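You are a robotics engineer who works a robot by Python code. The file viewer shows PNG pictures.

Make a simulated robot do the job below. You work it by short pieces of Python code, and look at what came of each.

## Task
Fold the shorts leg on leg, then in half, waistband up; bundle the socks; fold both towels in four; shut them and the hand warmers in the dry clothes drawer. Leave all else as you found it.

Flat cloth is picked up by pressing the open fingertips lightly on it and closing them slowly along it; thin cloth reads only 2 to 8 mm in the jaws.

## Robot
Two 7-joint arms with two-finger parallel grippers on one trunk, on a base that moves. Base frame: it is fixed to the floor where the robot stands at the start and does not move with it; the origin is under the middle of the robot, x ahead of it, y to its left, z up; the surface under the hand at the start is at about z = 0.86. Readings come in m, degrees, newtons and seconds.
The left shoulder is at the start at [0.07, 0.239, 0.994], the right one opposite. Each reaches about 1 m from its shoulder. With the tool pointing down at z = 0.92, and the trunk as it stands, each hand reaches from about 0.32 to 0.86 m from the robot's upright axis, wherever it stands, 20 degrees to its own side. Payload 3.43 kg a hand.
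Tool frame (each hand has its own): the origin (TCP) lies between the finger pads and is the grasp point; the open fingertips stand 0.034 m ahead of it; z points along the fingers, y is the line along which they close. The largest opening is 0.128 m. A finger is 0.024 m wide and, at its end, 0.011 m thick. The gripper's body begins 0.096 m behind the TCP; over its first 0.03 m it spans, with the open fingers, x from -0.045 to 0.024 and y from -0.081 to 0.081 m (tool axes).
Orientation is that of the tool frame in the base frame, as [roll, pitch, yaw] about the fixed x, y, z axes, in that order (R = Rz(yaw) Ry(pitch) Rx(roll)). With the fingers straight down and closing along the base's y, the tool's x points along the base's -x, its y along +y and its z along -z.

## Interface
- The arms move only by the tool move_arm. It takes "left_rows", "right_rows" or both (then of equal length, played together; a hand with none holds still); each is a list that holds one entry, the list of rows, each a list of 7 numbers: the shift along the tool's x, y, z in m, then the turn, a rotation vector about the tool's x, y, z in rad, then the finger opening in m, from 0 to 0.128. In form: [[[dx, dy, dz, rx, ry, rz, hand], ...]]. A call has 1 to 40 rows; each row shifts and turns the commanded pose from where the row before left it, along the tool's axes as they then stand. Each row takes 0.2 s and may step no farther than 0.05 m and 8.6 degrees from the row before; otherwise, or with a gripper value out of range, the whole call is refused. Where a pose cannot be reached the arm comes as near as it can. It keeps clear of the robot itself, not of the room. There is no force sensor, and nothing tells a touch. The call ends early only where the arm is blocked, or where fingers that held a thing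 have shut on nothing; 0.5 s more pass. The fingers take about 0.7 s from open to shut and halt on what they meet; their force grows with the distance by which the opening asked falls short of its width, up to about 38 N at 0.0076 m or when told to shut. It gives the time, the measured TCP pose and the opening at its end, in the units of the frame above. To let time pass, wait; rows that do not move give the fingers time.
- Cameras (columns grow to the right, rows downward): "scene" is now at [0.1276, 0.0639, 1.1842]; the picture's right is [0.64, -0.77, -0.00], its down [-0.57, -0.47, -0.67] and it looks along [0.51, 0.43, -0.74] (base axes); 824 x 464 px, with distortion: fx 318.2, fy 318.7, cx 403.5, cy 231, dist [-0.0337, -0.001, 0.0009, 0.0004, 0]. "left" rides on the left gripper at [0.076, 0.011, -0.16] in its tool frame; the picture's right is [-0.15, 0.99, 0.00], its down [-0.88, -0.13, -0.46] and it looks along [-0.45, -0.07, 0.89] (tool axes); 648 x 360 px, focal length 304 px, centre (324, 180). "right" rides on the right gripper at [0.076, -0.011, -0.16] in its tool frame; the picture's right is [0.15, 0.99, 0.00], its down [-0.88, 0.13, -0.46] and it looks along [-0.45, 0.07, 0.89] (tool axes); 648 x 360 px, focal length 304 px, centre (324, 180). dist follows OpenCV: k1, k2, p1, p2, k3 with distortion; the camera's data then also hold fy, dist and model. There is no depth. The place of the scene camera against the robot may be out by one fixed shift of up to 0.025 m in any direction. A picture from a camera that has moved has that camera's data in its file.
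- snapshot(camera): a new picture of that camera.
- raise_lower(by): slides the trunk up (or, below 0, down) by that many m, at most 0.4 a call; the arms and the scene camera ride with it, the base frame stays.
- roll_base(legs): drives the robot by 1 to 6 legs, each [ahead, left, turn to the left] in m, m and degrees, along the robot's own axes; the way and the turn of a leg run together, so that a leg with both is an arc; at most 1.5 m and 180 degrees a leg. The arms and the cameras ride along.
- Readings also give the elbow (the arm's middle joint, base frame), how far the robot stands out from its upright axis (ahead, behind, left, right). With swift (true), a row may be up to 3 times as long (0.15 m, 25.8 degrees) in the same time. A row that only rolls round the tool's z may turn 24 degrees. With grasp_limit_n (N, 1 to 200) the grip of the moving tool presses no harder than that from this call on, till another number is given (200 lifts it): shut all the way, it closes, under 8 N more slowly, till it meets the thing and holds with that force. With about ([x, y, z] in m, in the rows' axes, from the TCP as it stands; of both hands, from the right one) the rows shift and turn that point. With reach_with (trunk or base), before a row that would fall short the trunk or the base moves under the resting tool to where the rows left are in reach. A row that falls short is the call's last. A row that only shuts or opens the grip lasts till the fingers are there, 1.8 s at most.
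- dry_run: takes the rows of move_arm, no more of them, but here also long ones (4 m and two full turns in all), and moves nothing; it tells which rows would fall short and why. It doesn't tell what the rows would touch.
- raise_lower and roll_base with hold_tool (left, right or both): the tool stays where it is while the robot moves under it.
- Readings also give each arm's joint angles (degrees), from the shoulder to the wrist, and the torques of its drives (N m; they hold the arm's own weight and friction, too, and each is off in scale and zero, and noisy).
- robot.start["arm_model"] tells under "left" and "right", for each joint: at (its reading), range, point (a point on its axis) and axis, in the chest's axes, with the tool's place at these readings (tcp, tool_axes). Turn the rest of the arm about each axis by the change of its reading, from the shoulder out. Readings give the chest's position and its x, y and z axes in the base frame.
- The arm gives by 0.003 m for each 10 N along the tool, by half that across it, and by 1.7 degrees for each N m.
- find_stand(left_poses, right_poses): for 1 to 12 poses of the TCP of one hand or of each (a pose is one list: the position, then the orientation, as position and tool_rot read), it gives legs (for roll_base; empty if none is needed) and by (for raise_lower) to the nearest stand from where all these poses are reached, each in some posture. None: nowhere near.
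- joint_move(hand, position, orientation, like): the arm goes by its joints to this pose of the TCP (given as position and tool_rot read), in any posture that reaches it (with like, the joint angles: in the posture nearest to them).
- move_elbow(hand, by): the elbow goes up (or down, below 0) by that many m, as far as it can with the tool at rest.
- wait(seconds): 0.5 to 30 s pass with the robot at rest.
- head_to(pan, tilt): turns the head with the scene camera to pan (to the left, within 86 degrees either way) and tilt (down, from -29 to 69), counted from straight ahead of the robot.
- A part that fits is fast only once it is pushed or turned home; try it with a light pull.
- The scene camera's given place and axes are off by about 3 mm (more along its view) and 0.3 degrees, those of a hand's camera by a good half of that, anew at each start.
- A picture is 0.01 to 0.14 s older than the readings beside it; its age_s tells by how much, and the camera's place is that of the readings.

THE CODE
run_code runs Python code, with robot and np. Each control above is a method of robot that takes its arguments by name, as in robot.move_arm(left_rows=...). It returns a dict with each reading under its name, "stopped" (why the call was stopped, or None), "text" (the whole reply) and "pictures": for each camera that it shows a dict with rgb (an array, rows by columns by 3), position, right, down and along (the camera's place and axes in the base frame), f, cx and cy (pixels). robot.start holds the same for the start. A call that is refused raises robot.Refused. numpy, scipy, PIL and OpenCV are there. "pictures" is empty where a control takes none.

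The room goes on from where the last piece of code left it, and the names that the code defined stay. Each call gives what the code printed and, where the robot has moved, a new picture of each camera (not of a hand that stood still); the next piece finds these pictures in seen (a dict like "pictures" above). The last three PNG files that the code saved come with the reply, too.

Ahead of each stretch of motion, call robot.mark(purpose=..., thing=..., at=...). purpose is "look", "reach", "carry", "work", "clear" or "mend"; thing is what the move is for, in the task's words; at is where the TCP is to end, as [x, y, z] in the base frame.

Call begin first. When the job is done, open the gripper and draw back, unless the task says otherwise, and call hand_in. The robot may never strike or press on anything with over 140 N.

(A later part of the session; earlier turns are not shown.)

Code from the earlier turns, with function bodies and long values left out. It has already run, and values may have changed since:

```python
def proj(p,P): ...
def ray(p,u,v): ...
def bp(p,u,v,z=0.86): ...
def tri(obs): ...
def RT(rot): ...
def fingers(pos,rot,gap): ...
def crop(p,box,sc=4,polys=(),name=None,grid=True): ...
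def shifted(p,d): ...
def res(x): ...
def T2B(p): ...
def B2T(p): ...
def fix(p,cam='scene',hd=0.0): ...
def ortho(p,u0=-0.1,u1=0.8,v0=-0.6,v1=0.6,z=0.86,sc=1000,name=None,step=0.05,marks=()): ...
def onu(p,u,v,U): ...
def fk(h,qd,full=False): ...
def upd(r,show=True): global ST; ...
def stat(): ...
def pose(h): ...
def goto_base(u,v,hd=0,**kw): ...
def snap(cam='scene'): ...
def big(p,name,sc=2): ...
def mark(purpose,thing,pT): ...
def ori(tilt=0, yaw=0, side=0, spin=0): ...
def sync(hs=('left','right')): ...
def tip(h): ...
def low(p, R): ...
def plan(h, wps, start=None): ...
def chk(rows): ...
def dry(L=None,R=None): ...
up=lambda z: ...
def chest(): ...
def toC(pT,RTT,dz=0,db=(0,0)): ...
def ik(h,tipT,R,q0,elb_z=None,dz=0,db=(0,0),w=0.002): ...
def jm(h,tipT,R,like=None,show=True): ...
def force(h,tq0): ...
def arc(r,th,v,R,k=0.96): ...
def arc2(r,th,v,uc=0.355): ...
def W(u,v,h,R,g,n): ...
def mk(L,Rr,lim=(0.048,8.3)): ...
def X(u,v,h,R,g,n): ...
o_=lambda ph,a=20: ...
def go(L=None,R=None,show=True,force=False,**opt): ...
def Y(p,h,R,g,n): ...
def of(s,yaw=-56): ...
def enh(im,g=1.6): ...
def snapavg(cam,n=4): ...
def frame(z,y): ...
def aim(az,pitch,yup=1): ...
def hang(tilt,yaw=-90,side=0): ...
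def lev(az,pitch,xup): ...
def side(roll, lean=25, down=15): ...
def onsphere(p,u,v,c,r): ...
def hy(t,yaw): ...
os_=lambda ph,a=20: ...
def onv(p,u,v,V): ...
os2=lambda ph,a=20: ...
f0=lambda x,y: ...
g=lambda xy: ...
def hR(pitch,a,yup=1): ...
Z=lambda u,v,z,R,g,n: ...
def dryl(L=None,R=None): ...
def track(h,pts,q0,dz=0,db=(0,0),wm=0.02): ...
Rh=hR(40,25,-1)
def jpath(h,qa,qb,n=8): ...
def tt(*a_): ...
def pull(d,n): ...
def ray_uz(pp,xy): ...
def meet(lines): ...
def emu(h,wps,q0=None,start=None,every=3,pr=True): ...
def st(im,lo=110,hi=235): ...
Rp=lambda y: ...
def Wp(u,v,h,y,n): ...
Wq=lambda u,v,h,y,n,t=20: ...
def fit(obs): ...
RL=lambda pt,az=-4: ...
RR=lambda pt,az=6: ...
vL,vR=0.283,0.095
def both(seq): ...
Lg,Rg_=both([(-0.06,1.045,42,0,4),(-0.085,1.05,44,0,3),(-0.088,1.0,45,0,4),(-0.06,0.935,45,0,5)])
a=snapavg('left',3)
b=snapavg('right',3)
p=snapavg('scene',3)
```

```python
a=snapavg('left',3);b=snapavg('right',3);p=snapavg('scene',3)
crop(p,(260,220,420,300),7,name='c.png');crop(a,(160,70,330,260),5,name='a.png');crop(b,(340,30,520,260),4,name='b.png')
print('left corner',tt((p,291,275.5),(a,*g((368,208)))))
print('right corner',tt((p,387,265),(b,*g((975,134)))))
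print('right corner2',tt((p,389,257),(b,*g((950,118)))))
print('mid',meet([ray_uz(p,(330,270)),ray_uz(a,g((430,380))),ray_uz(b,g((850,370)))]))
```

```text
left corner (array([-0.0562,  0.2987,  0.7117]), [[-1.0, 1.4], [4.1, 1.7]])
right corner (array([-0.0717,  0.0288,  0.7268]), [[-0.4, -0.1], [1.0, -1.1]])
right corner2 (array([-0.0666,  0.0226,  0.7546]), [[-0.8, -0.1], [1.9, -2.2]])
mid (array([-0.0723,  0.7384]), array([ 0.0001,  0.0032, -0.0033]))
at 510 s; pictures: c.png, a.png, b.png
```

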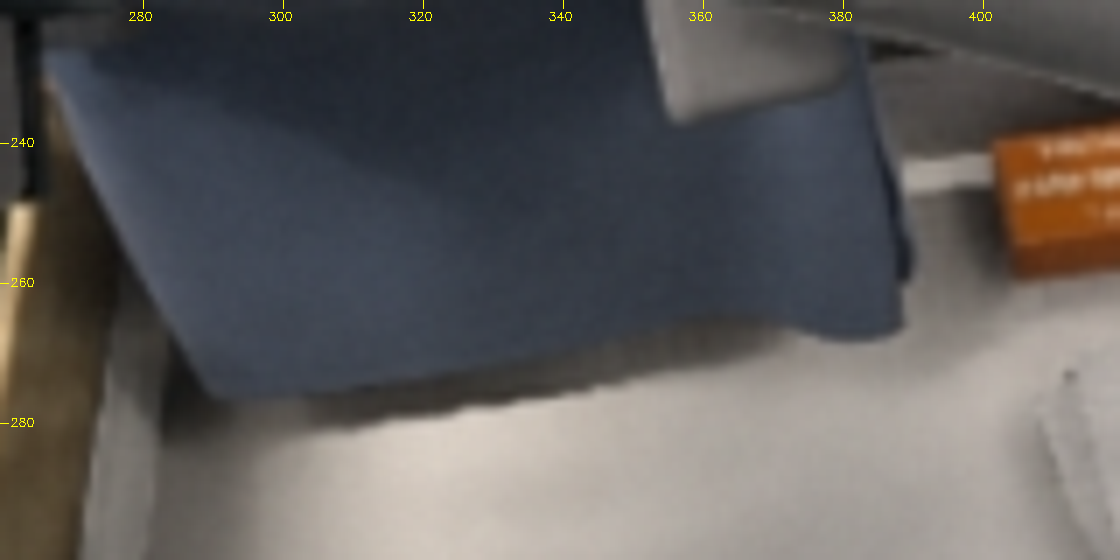

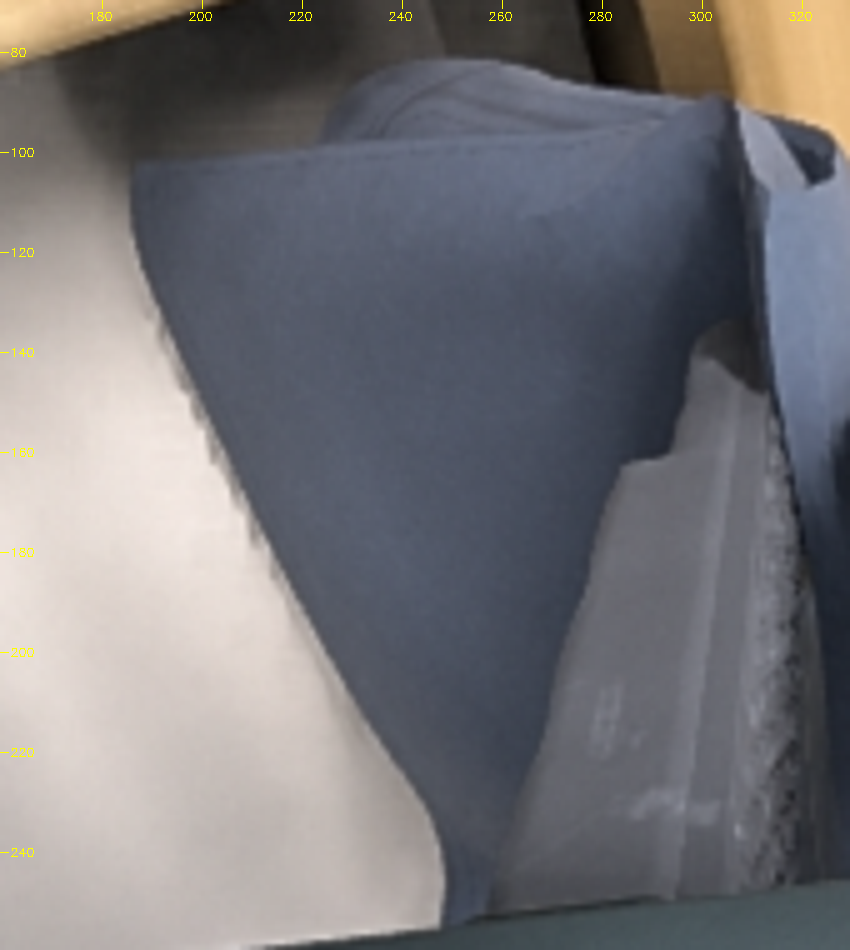

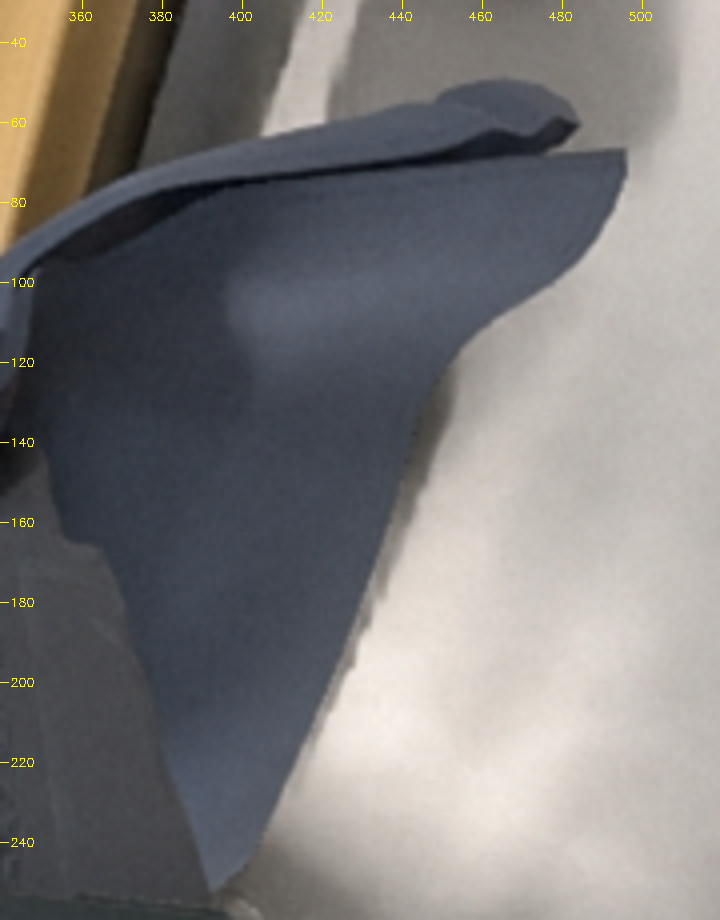

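```python
vL,vR=0.275,0.087
mark('carry','shorts',[-0.253,0.18,0.754])
s1=[(-0.032,0.915,45,0,4),(-0.032,0.898,45,0,2),(-0.075,0.879,47,0,3),(-0.135,0.826,52,0,4)]
s2=[(-0.19,0.775,64,0,4),(-0.228,0.74,76,0,3),(-0.249,0.72,84,0,3)]
Lg,Rg_=both(s1+s2);emu('left',Lg,every=6);emu('right',Rg_,every=6);dry(Lg,Rg_)
Lg,Rg_=both(s1);go(Lg,Rg_)
a=snapavg('left',3);b=snapavg('right',3);p=snapavg('scene',3)
crop(p,(240,200,440,340),5,name='c.png');crop(a,(140,30,440,260),4,name='a.png');crop(b,(220,0,520,260),4,name='b.png')
```

```text
6 [96, 34, -124, 107, 31, -55, 11] 0.0 elb [-0.34  0.55  1.26] wr [-0.22  0.29  1.09]
12 [91, 35, -126, 117, 28, -61, 16] 0.0 elb [-0.34  0.57  1.23] wr [-0.29  0.29  1.05]
18 [89, 33, -129, 116, 42, -57, 11] 0.0 elb [-0.34  0.55  1.21] wr [-0.3   0.28  1.01]
23 [88, 30, -131, 109, 64, -50, -3] 0.0 elb [-0.32  0.53  1.21] wr [-0.28  0.28  0.99]
6 [55, 17, -66, 99, 18, -84, -28] 0.0 elb [-0.35 -0.24  1.02] wr [-0.22  0.07  1.09]
12 [49, 19, -69, 109, 17, -91, -24] 0.0 elb [-0.39 -0.25  0.98] wr [-0.29  0.07  1.05]
18 [44, 17, -69, 107, 27, -96, -24] 0.0 elb [-0.41 -0.24  0.95] wr [-0.3   0.08  1.01]
23 [42, 15, -67, 100, 40, -99, -27] 0.0 elb [-0.41 -0.22  0.94] wr [-0.28  0.08  0.99]
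{'left_rows': (23, np.float64(0.02), np.float64(4.0)), 'right_rows': (23, np.float64(0.02), np.float64(4.0))}
every row is in reach
t 513.3 base [-0.776  0.097] hd 0.2 chest z 1.2443 head [-10.1, 44.9]
  left tcp [-0.1556  0.2757  0.8526] tip [-0.1347  0.2742  0.8258] z [ 0.62 -0.04 -0.79] y [ 0.78 -0.06  0.62] gap 0.0099 elb [-0.34  0.57  1.23] q [90, 35, -126, 118, 27, -62, 16]
  right tcp [-0.1559  0.0836  0.8531] tip [-0.1351  0.0858  0.8263] z [ 0.61  0.06 -0.79] y [-0.78 -0.08 -0.62] gap 0.0085 elb [-0.4  -0.25  0.97] q [47, 19, -69, 110, 16, -92, -23]
  err left [ 0.2 -0.7 -0.2] 0.2 tq [33.1, -0.2, 5.2, 0.6, -0.3, -0.6, -0.2]
  err right [-0.1 -1.2  0.3] 0.0 tq [29.0, -0.0, 5.8, 3.5, -0.8, -0.0, 0.0]
at 514 s; pictures: scene, right, left, c.png, a.png, b.png
```

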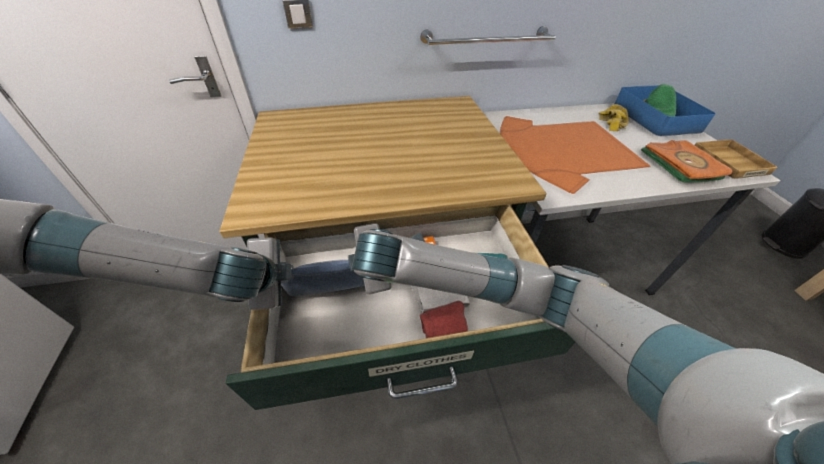

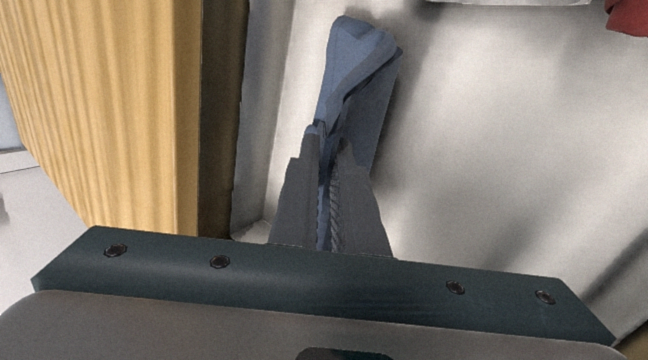

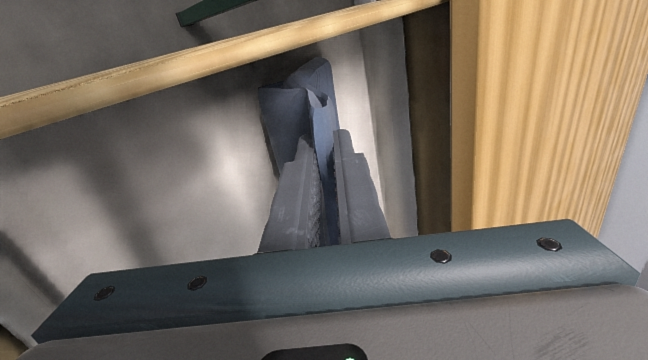

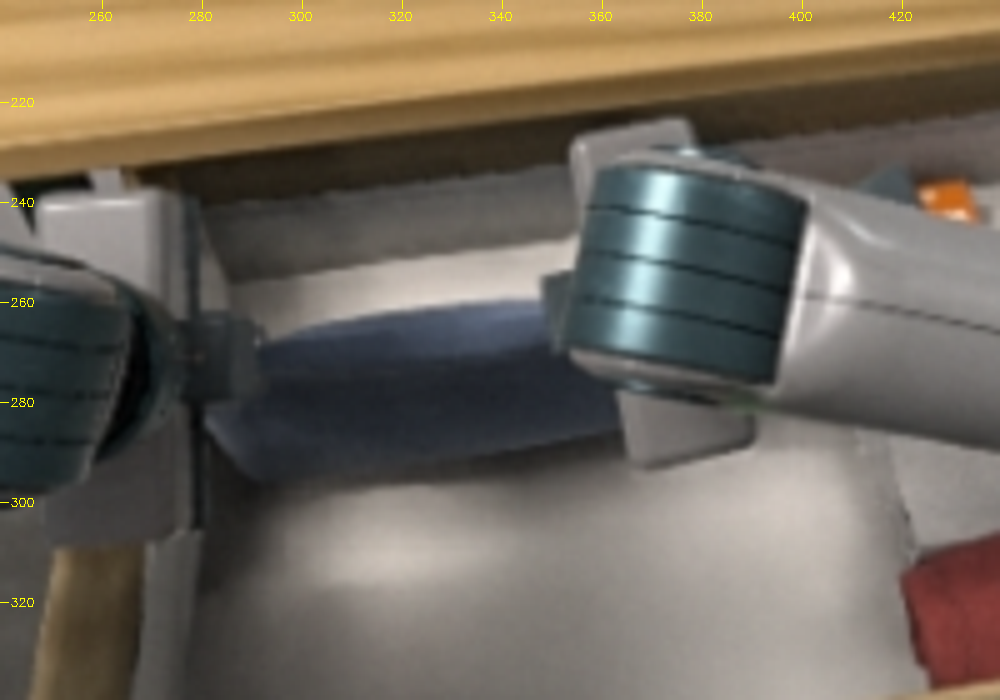

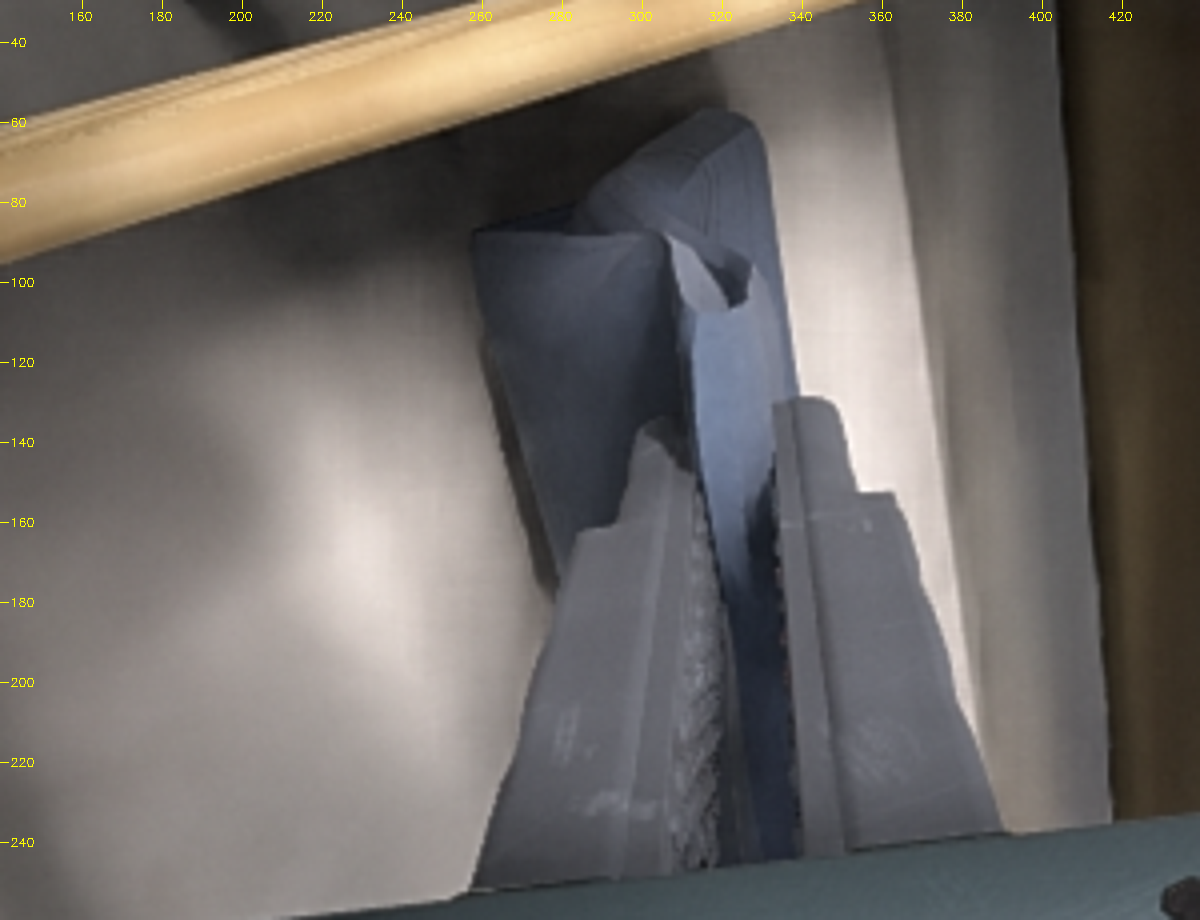

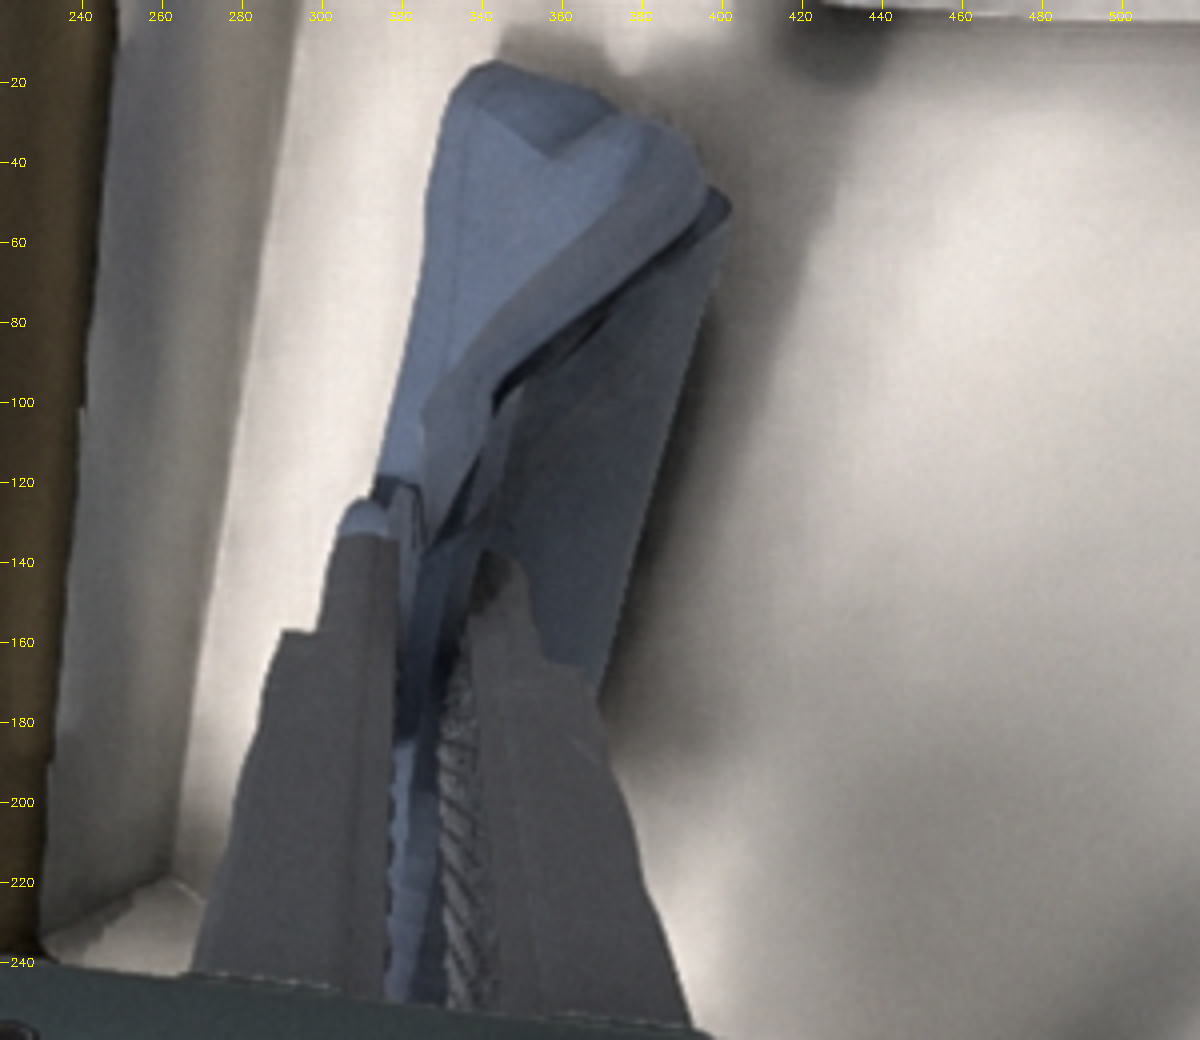

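```python
print([B2T(bp(b,*xy,0.69)).round(3) for xy in[(327,50),(318,100)]],B2T(bp(a,336,110,0.695)).round(3))
Lg,Rg_=both(s2);go(Lg,Rg_)
a=snapavg('left',3);b=snapavg('right',3);p=snapavg('scene',3)
crop(p,(230,220,450,380),5,name='c.png');big(a,'a.png');big(b,'b.png')
```

```text
[array([-0.019,  0.046,  0.69 ]), array([-0.022,  0.103,  0.69 ])] [-0.018  0.247  0.695]
t 517.1 base [-0.776  0.097] hd 0.2 chest z 1.2439 head [-10.1, 44.9]
  left tcp [-0.2518  0.2746  0.7539] tip [-0.2481  0.2743  0.7201] z [ 0.11 -0.01 -0.99] y [ 0.99 -0.07  0.11] gap 0.0097 elb [-0.34  0.55  1.18] q [83, 33, -124, 109, 62, -56, -6]
  right tcp [-0.2522  0.0852  0.7526] tip [-0.2486  0.0856  0.7188] z [ 0.11  0.01 -0.99] y [-0.99 -0.11 -0.11] gap 0.0085 elb [-0.42 -0.22  0.94] q [42, 16, -66, 100, 39, -100, -27]
  err left [ 0.7 -0.7  0.1] 0.4 tq [31.6, 0.9, 4.8, 1.6, 0.2, -0.5, -0.1]
  err right [ 0.3 -1.5 -1.2] 0.2 tq [25.1, -1.9, 5.2, 3.7, 0.0, -0.4, 0.1]
at 517 s; pictures: scene, right, left, c.png, a.png, b.png
```

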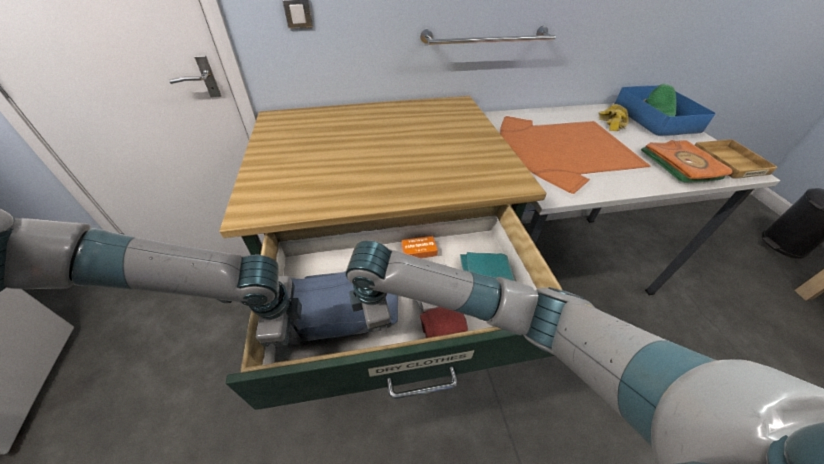

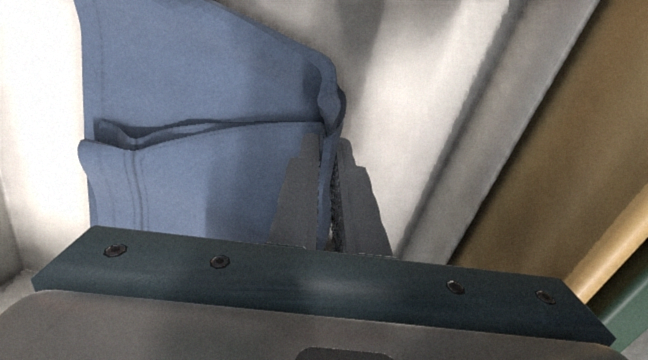

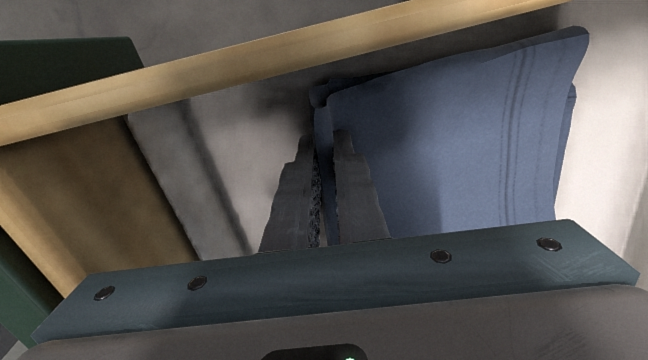

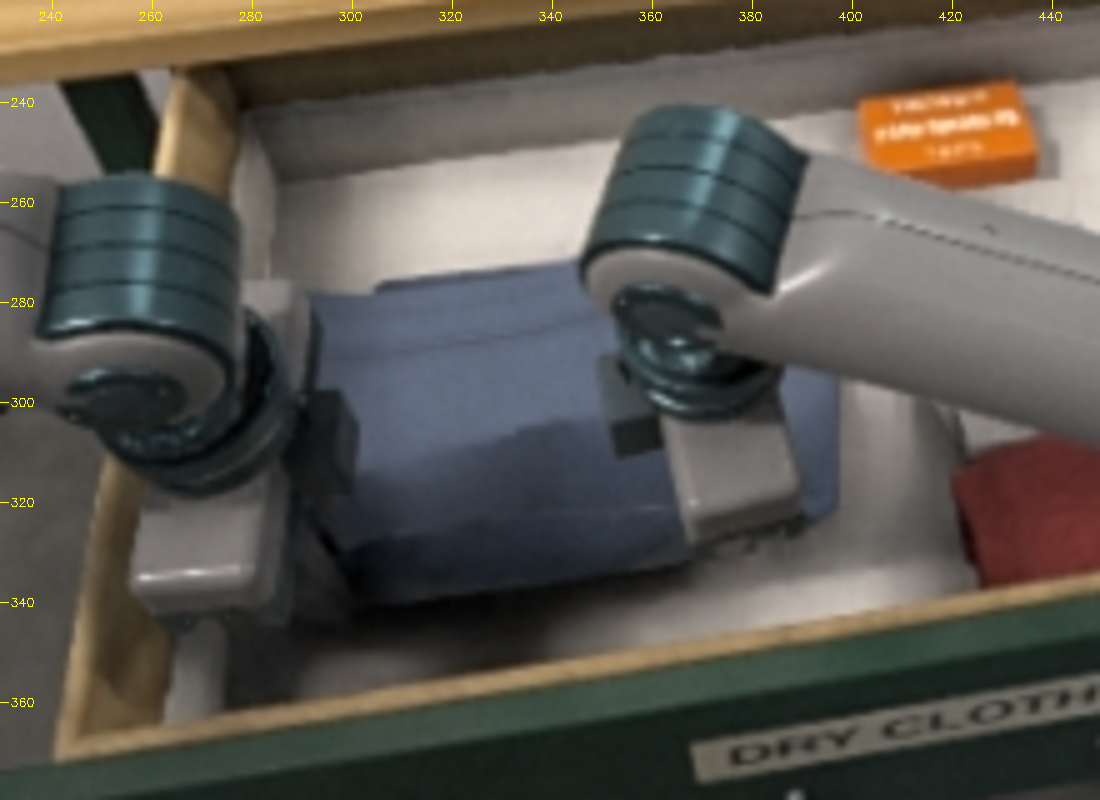

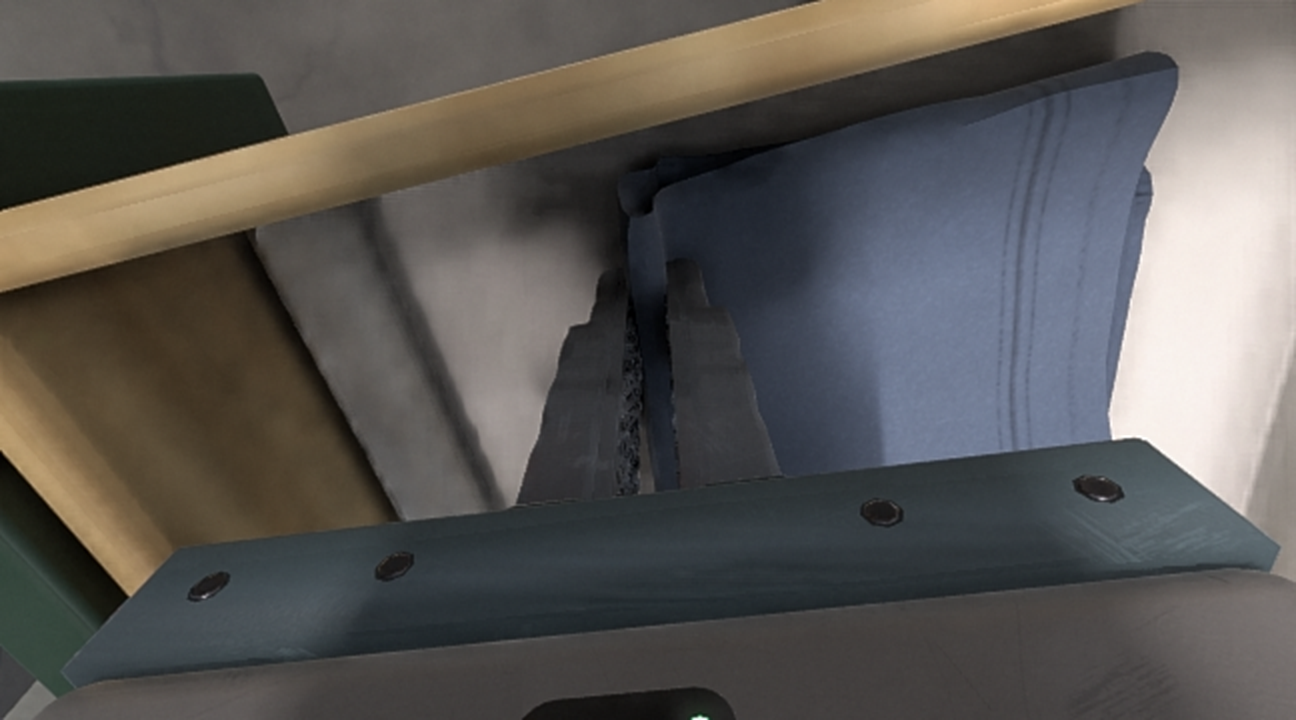

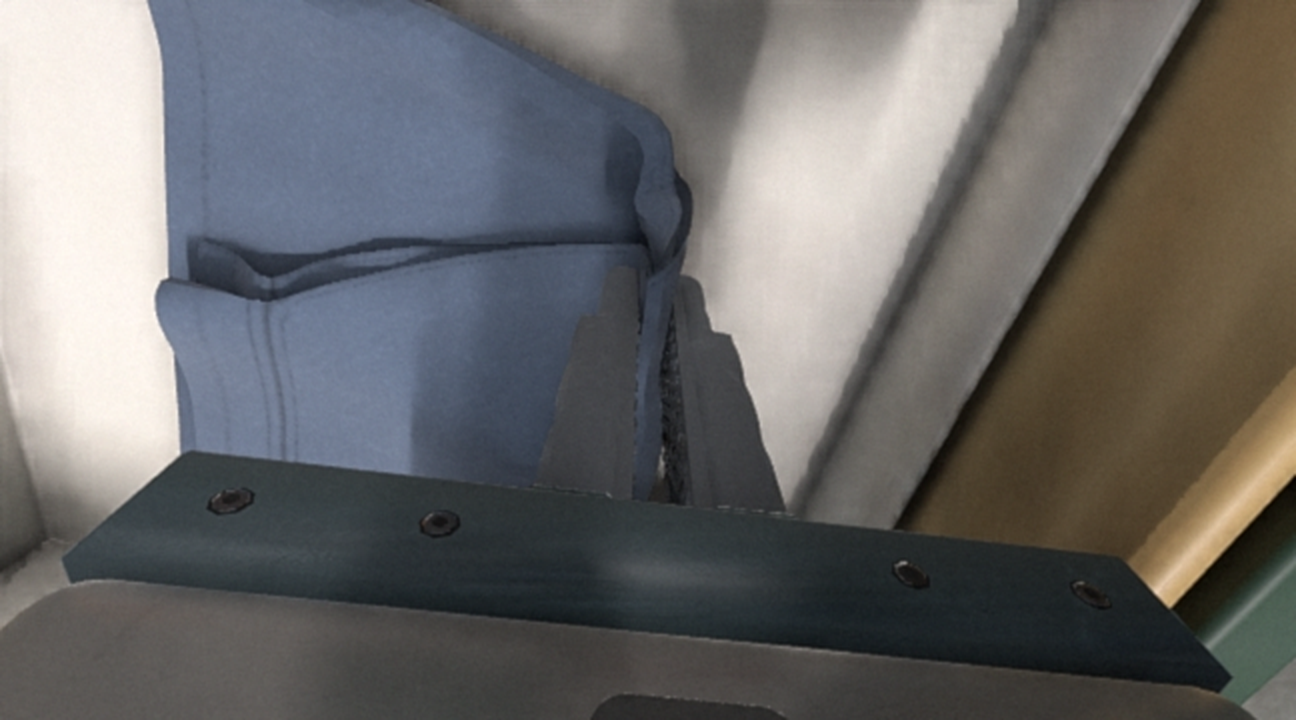

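```python
mark('clear','shorts',[-0.26,0.18,0.85])
s3=[(-0.251,0.718,86,0.028,2),(-0.268,0.716,88,0.03,2),(-0.283,0.716,89,0.03,2),(-0.283,0.755,87,0.034,2),(-0.255,0.815,78,0.04,3)]
Lg,Rg_=both(s3);emu('right',Rg_,every=4);go(Lg,Rg_)
a=snapavg('left',4);b=snapavg('right',4);p=snapavg('scene',3)
big(a,'a.png');big(b,'b.png')
ortho(b,-0.36,0.05,-0.08,0.36,z=0.70,sc=2000,step=0.02,name='o.png')
```

```text
4 [41, 15, -66, 99, 42, -102, -27] 0.0 elb [-0.42 -0.22  0.94] wr [-0.28  0.09  0.99]
8 [42, 15, -65, 106, 44, -107, -23] 0.0 elb [-0.41 -0.22  0.94] wr [-0.3   0.09  1.02]
11 [46, 16, -64, 113, 40, -110, -21] 0.0 elb [-0.39 -0.23  0.96] wr [-0.31  0.08  1.08]
t 520.2 base [-0.776  0.097] hd 0.2 chest z 1.2441 head [-10.1, 44.9]
  left tcp [-0.2619  0.2752  0.848 ] tip [-0.2549  0.2747  0.8147] z [ 0.21 -0.02 -0.98] y [ 0.98 -0.07  0.21] gap 0.0407 elb [-0.35  0.58  1.24] q [91, 37, -121, 123, 60, -64, 1]
  right tcp [-0.2618  0.0853  0.8474] tip [-0.2547  0.086   0.8142] z [ 0.21  0.02 -0.98] y [-0.97 -0.11 -0.21] gap 0.0407 elb [-0.36 -0.25  1.01] q [54, 19, -74, 114, 47, -103, -13]
  err left [ 0.1 -0.2 -0.3] 0.1 tq [30.3, -0.0, 5.2, 1.5, -0.1, -0.1, -0.1]
  err right [ 0.2 -0.9 -0.9] 0.3 tq [28.0, -1.5, 5.6, 2.0, -0.2, 0.0, 0.2]
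at 520 s; pictures: scene, right, left, a.png, b.png, o.png
```

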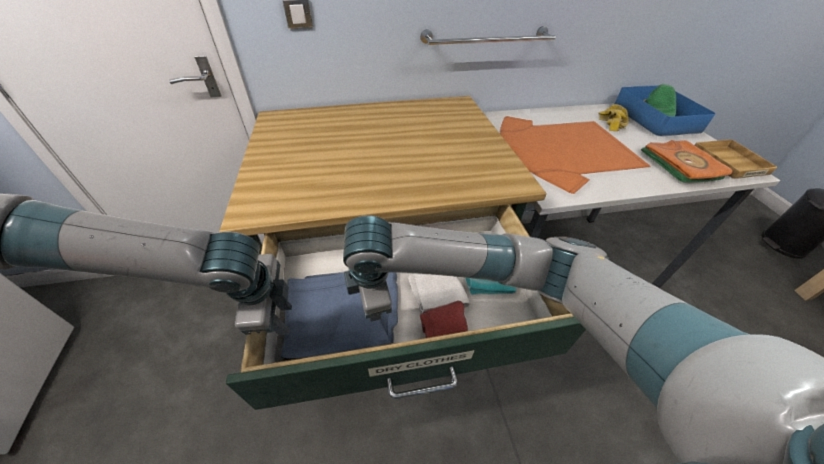

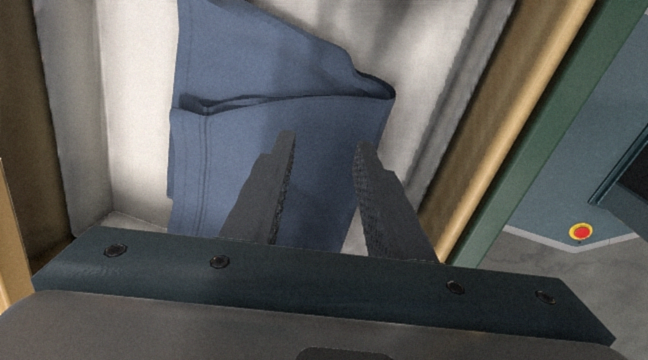

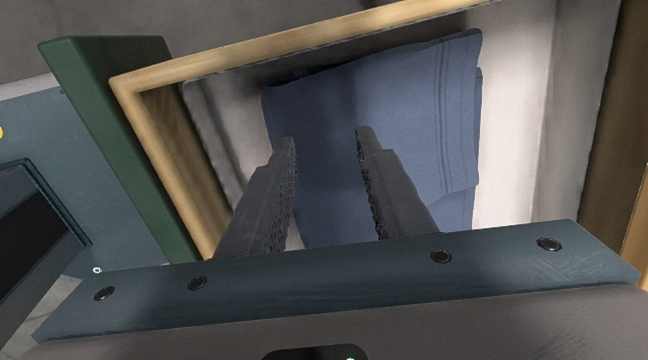

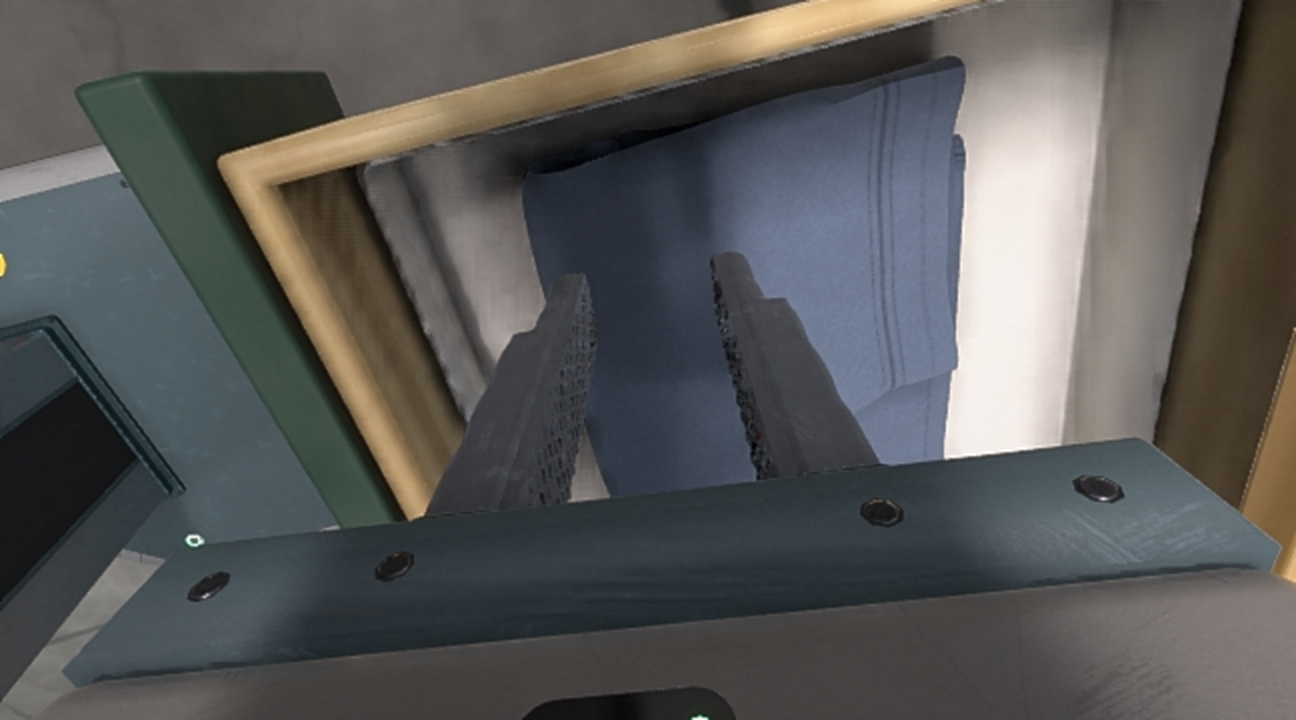

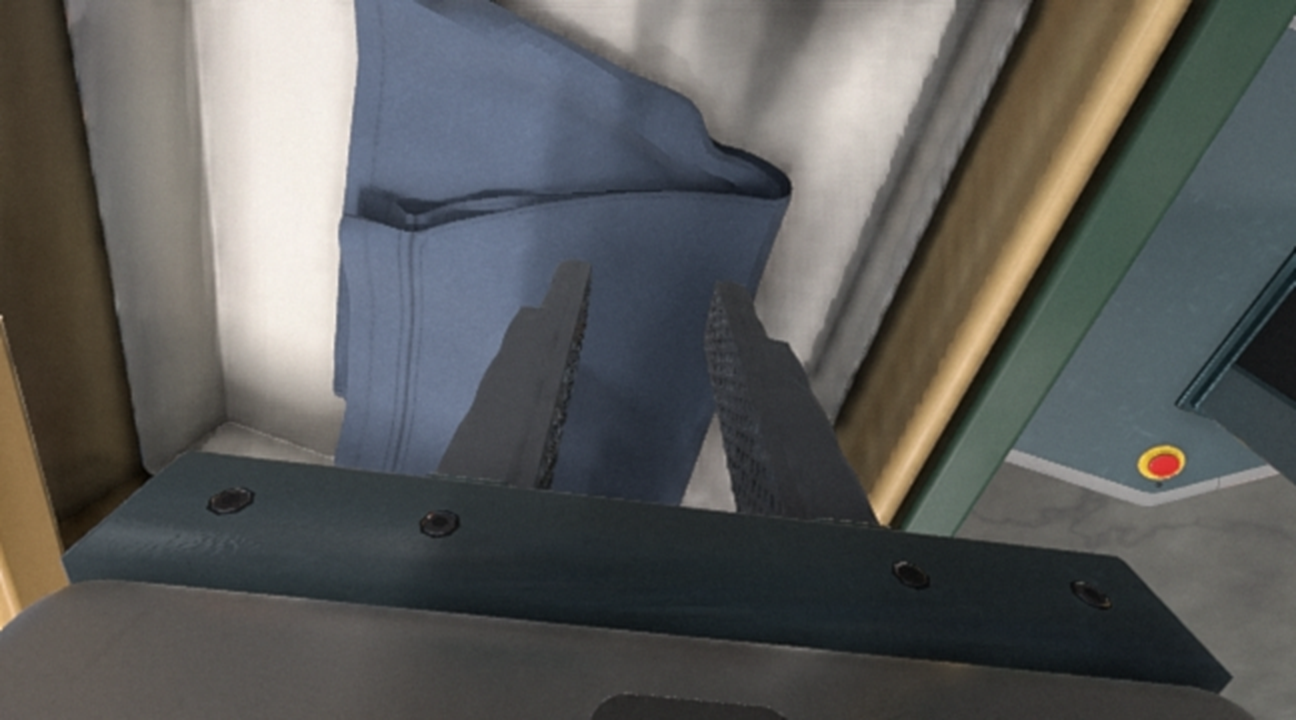

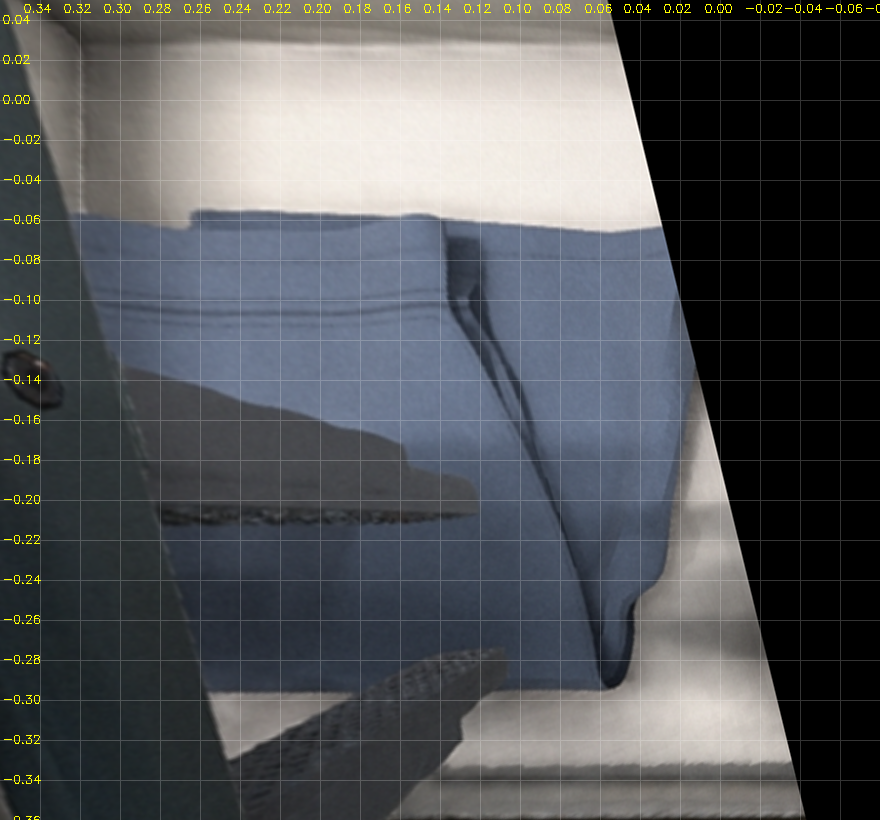

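```python
mark('clear','shorts',[-0.27,0.0,0.90])
Lc=[Z(-0.235,0.31,0.89,aim(-6,62,1),0.06,3),Z(-0.23,0.42,0.97,aim(-10,42,1),0.08,4)]
r1=[Z(-0.245,0.05,0.86,aim(10,66,-1),0.04,3),Z(-0.245,-0.02,0.88,aim(16,50,-1),0.04,4)]
r2=[Z(-0.30,-0.11,0.89,aim(36,21,-1),0.04,5),Z(-0.42,-0.14,0.88,aim(48,8,-1),0.04,4),Z(-0.447,-0.085,0.79,aim(42,22,-1),0.036,3),Z(-0.437,-0.028,0.732,Rh,0.034,3)]
emu('left',Lc);emu('right',r1+r2);dry(Lc,r1+r2)
go(Lc,r1)
b=snapavg('right',6);p=snapavg('scene',4);a=snapavg('left',3)
big(b,'b.png');ortho(b,-0.36,0.05,-0.34,0.12,z=0.70,sc=2200,step=0.02,name='o.png')
```

```text
3 [96, 47, -121, 135, 43, -68, 5] 0.0 elb [-0.4   0.63  1.26] wr [-0.36  0.32  1.13]
6 [99, 66, -123, 143, 27, -63, -3] 0.0 elb [-0.51  0.72  1.26] wr [-0.41  0.41  1.15]
7 [101, 75, -123, 143, 23, -57, -8] 0.0 elb [-0.57  0.74  1.25] wr [-0.43  0.45  1.15]
3 [56, 26, -75, 126, 40, -102, -14] 0.0 elb [-0.37 -0.3   1.03] wr [-0.35  0.03  1.11]
6 [53, 37, -77, 136, 27, -94, -17] 0.0 elb [-0.41 -0.37  1.03] wr [-0.4  -0.04  1.1 ]
9 [45, 57, -79, 142, 7, -67, -21] 0.0 elb [-0.52 -0.48  1.06] wr [-0.45 -0.15  1.05]
12 [24, 74, -74, 138, -36, -31, 0] 0.0 elb [-0.64 -0.54  1.11] wr [-0.5  -0.26  0.99]
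15 [10, 82, -77, 132, -102, -34, 51] 0.0 elb [-0.68 -0.56  1.16] wr [-0.58 -0.32  0.94]
18 [5, 76, -81, 132, -90, -35, 32] 0.0 elb [-0.69 -0.55  1.11] wr [-0.63 -0.29  0.9 ]
21 [8, 60, -86, 134, -50, -49, 6] 0.0 elb [-0.67 -0.49  1.  ] wr [-0.64 -0.18  0.89]
22 [9, 54, -85, 135, -39, -56, 4] 0.0 elb [-0.66 -0.47  0.97] wr [-0.62 -0.14  0.89]
{'left_rows': (23, np.float64(0.039), np.float64(5.4)), 'right_rows': (23, np.float64(0.044), np.float64(7.4))}
every row is in reach
t 522.4 base [-0.776  0.097] hd 0.2 chest z 1.2428 head [-10.1, 44.9]
  left tcp [-0.2541  0.4239  0.9916] tip [-0.2292  0.4193  0.9688] z [ 0.73 -0.13 -0.67] y [ 0.66 -0.12  0.74] gap 0.0798 elb [-0.57  0.75  1.25] q [100, 75, -122, 143, 23, -57, -9]
  right tcp [-0.2654 -0.0267  0.9049] tip [-0.2445 -0.0207  0.8788] z [ 0.61  0.18 -0.77] y [-0.74 -0.21 -0.64] gap 0.0407 elb [-0.44 -0.4   1.04] q [52, 42, -78, 139, 22, -89, -18]
  err left [ 0.8 -0.5 -1.2] 0.2 tq [16.6, -1.9, 5.2, 1.7, -0.5, 0.1, -0.1]
  err right [ 0.6 -0.7 -1.1] 0.2 tq [23.0, 4.9, 6.1, 3.0, -0.6, 0.1, 0.4]
at 522 s; pictures: scene, right, left, b.png, o.png
```

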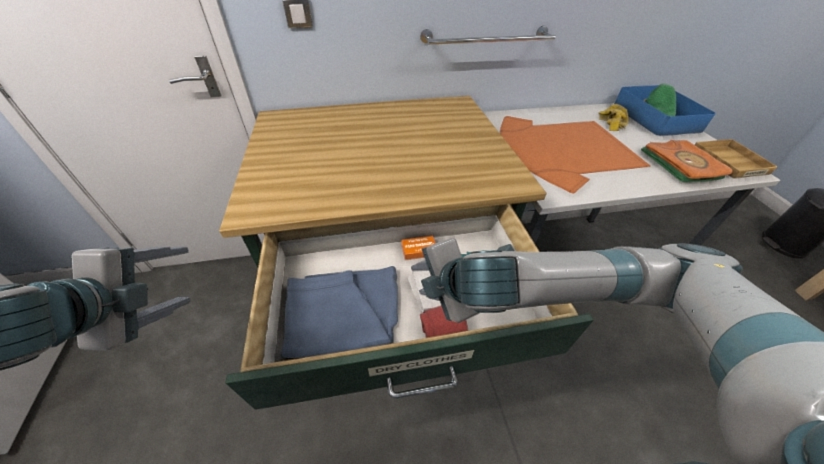

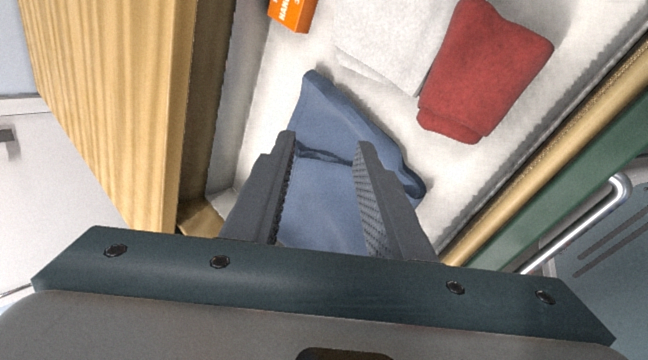

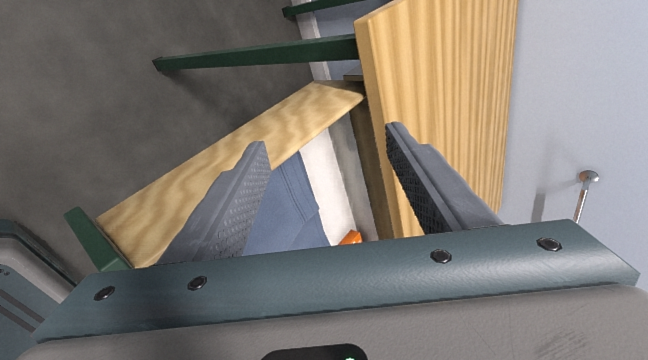

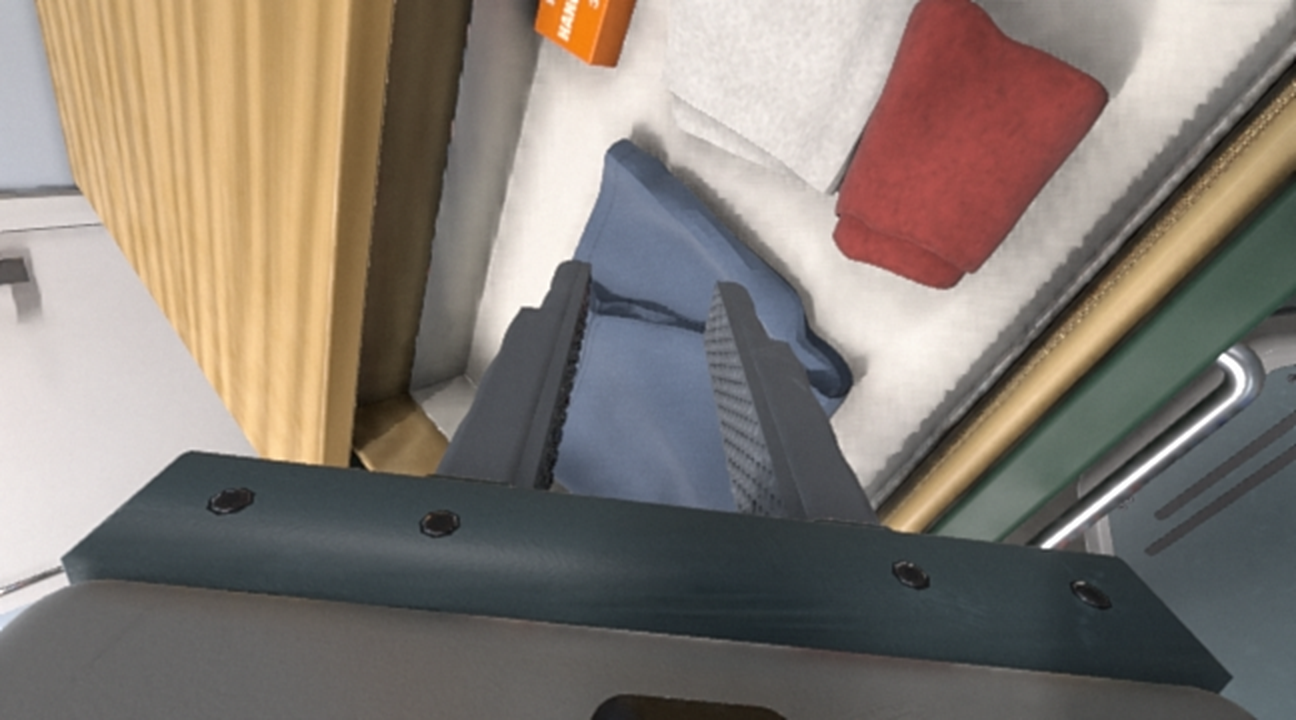

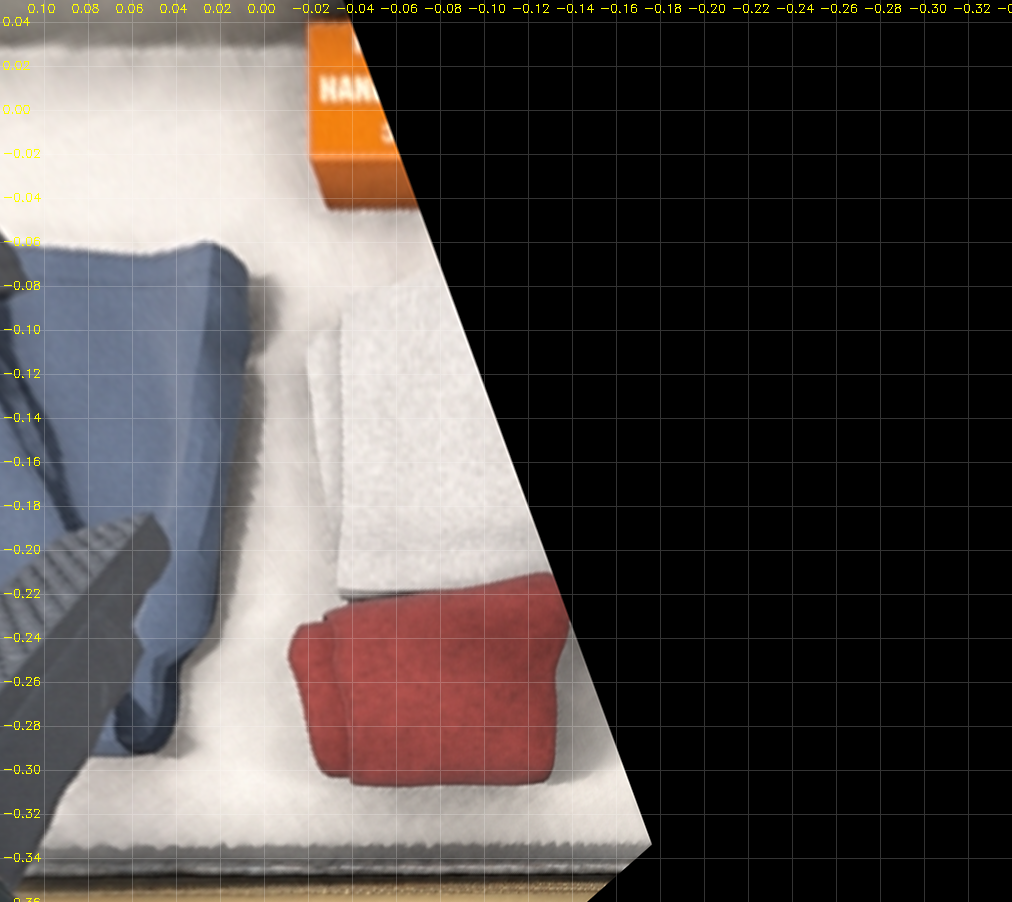

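```python
mark('reach','dry clothes drawer',[-0.425,-0.02,0.723])
go(None,r2)
b=snapavg('right',4);p=snapavg('scene',6)
big(b,'b.png');crop(p,(215,195,605,415),4,name='c.png')
ortho(p,-0.36,0.06,-0.36,0.36,z=0.70,sc=1800,step=0.05,name='o.png')
```

```text
t 526.2 base [-0.776  0.097] hd 0.2 chest z 1.2443 head [-10.1, 44.9]
  left tcp [-0.2551  0.4237  0.9924] tip [-0.2302  0.4193  0.9696] z [ 0.73 -0.13 -0.67] y [ 0.66 -0.12  0.74] gap 0.0798 elb [-0.57  0.74  1.25] q [100, 75, -122, 143, 23, -57, -8]
  right tcp [-0.4602 -0.0433  0.7513] tip [-0.4365 -0.029   0.7315] z [ 0.7   0.42 -0.58] y [-0.64 -0.   -0.77] gap 0.0347 elb [-0.7  -0.46  0.96] q [0, 53, -74, 135, -37, -52, -2]
  err right [ 0.4 -0.9 -0.5] 0.2 tq [3.5, 14.0, 2.4, 5.5, -0.6, 0.2, 0.1]
at 526 s; pictures: scene, right, b.png, c.png, o.png
```

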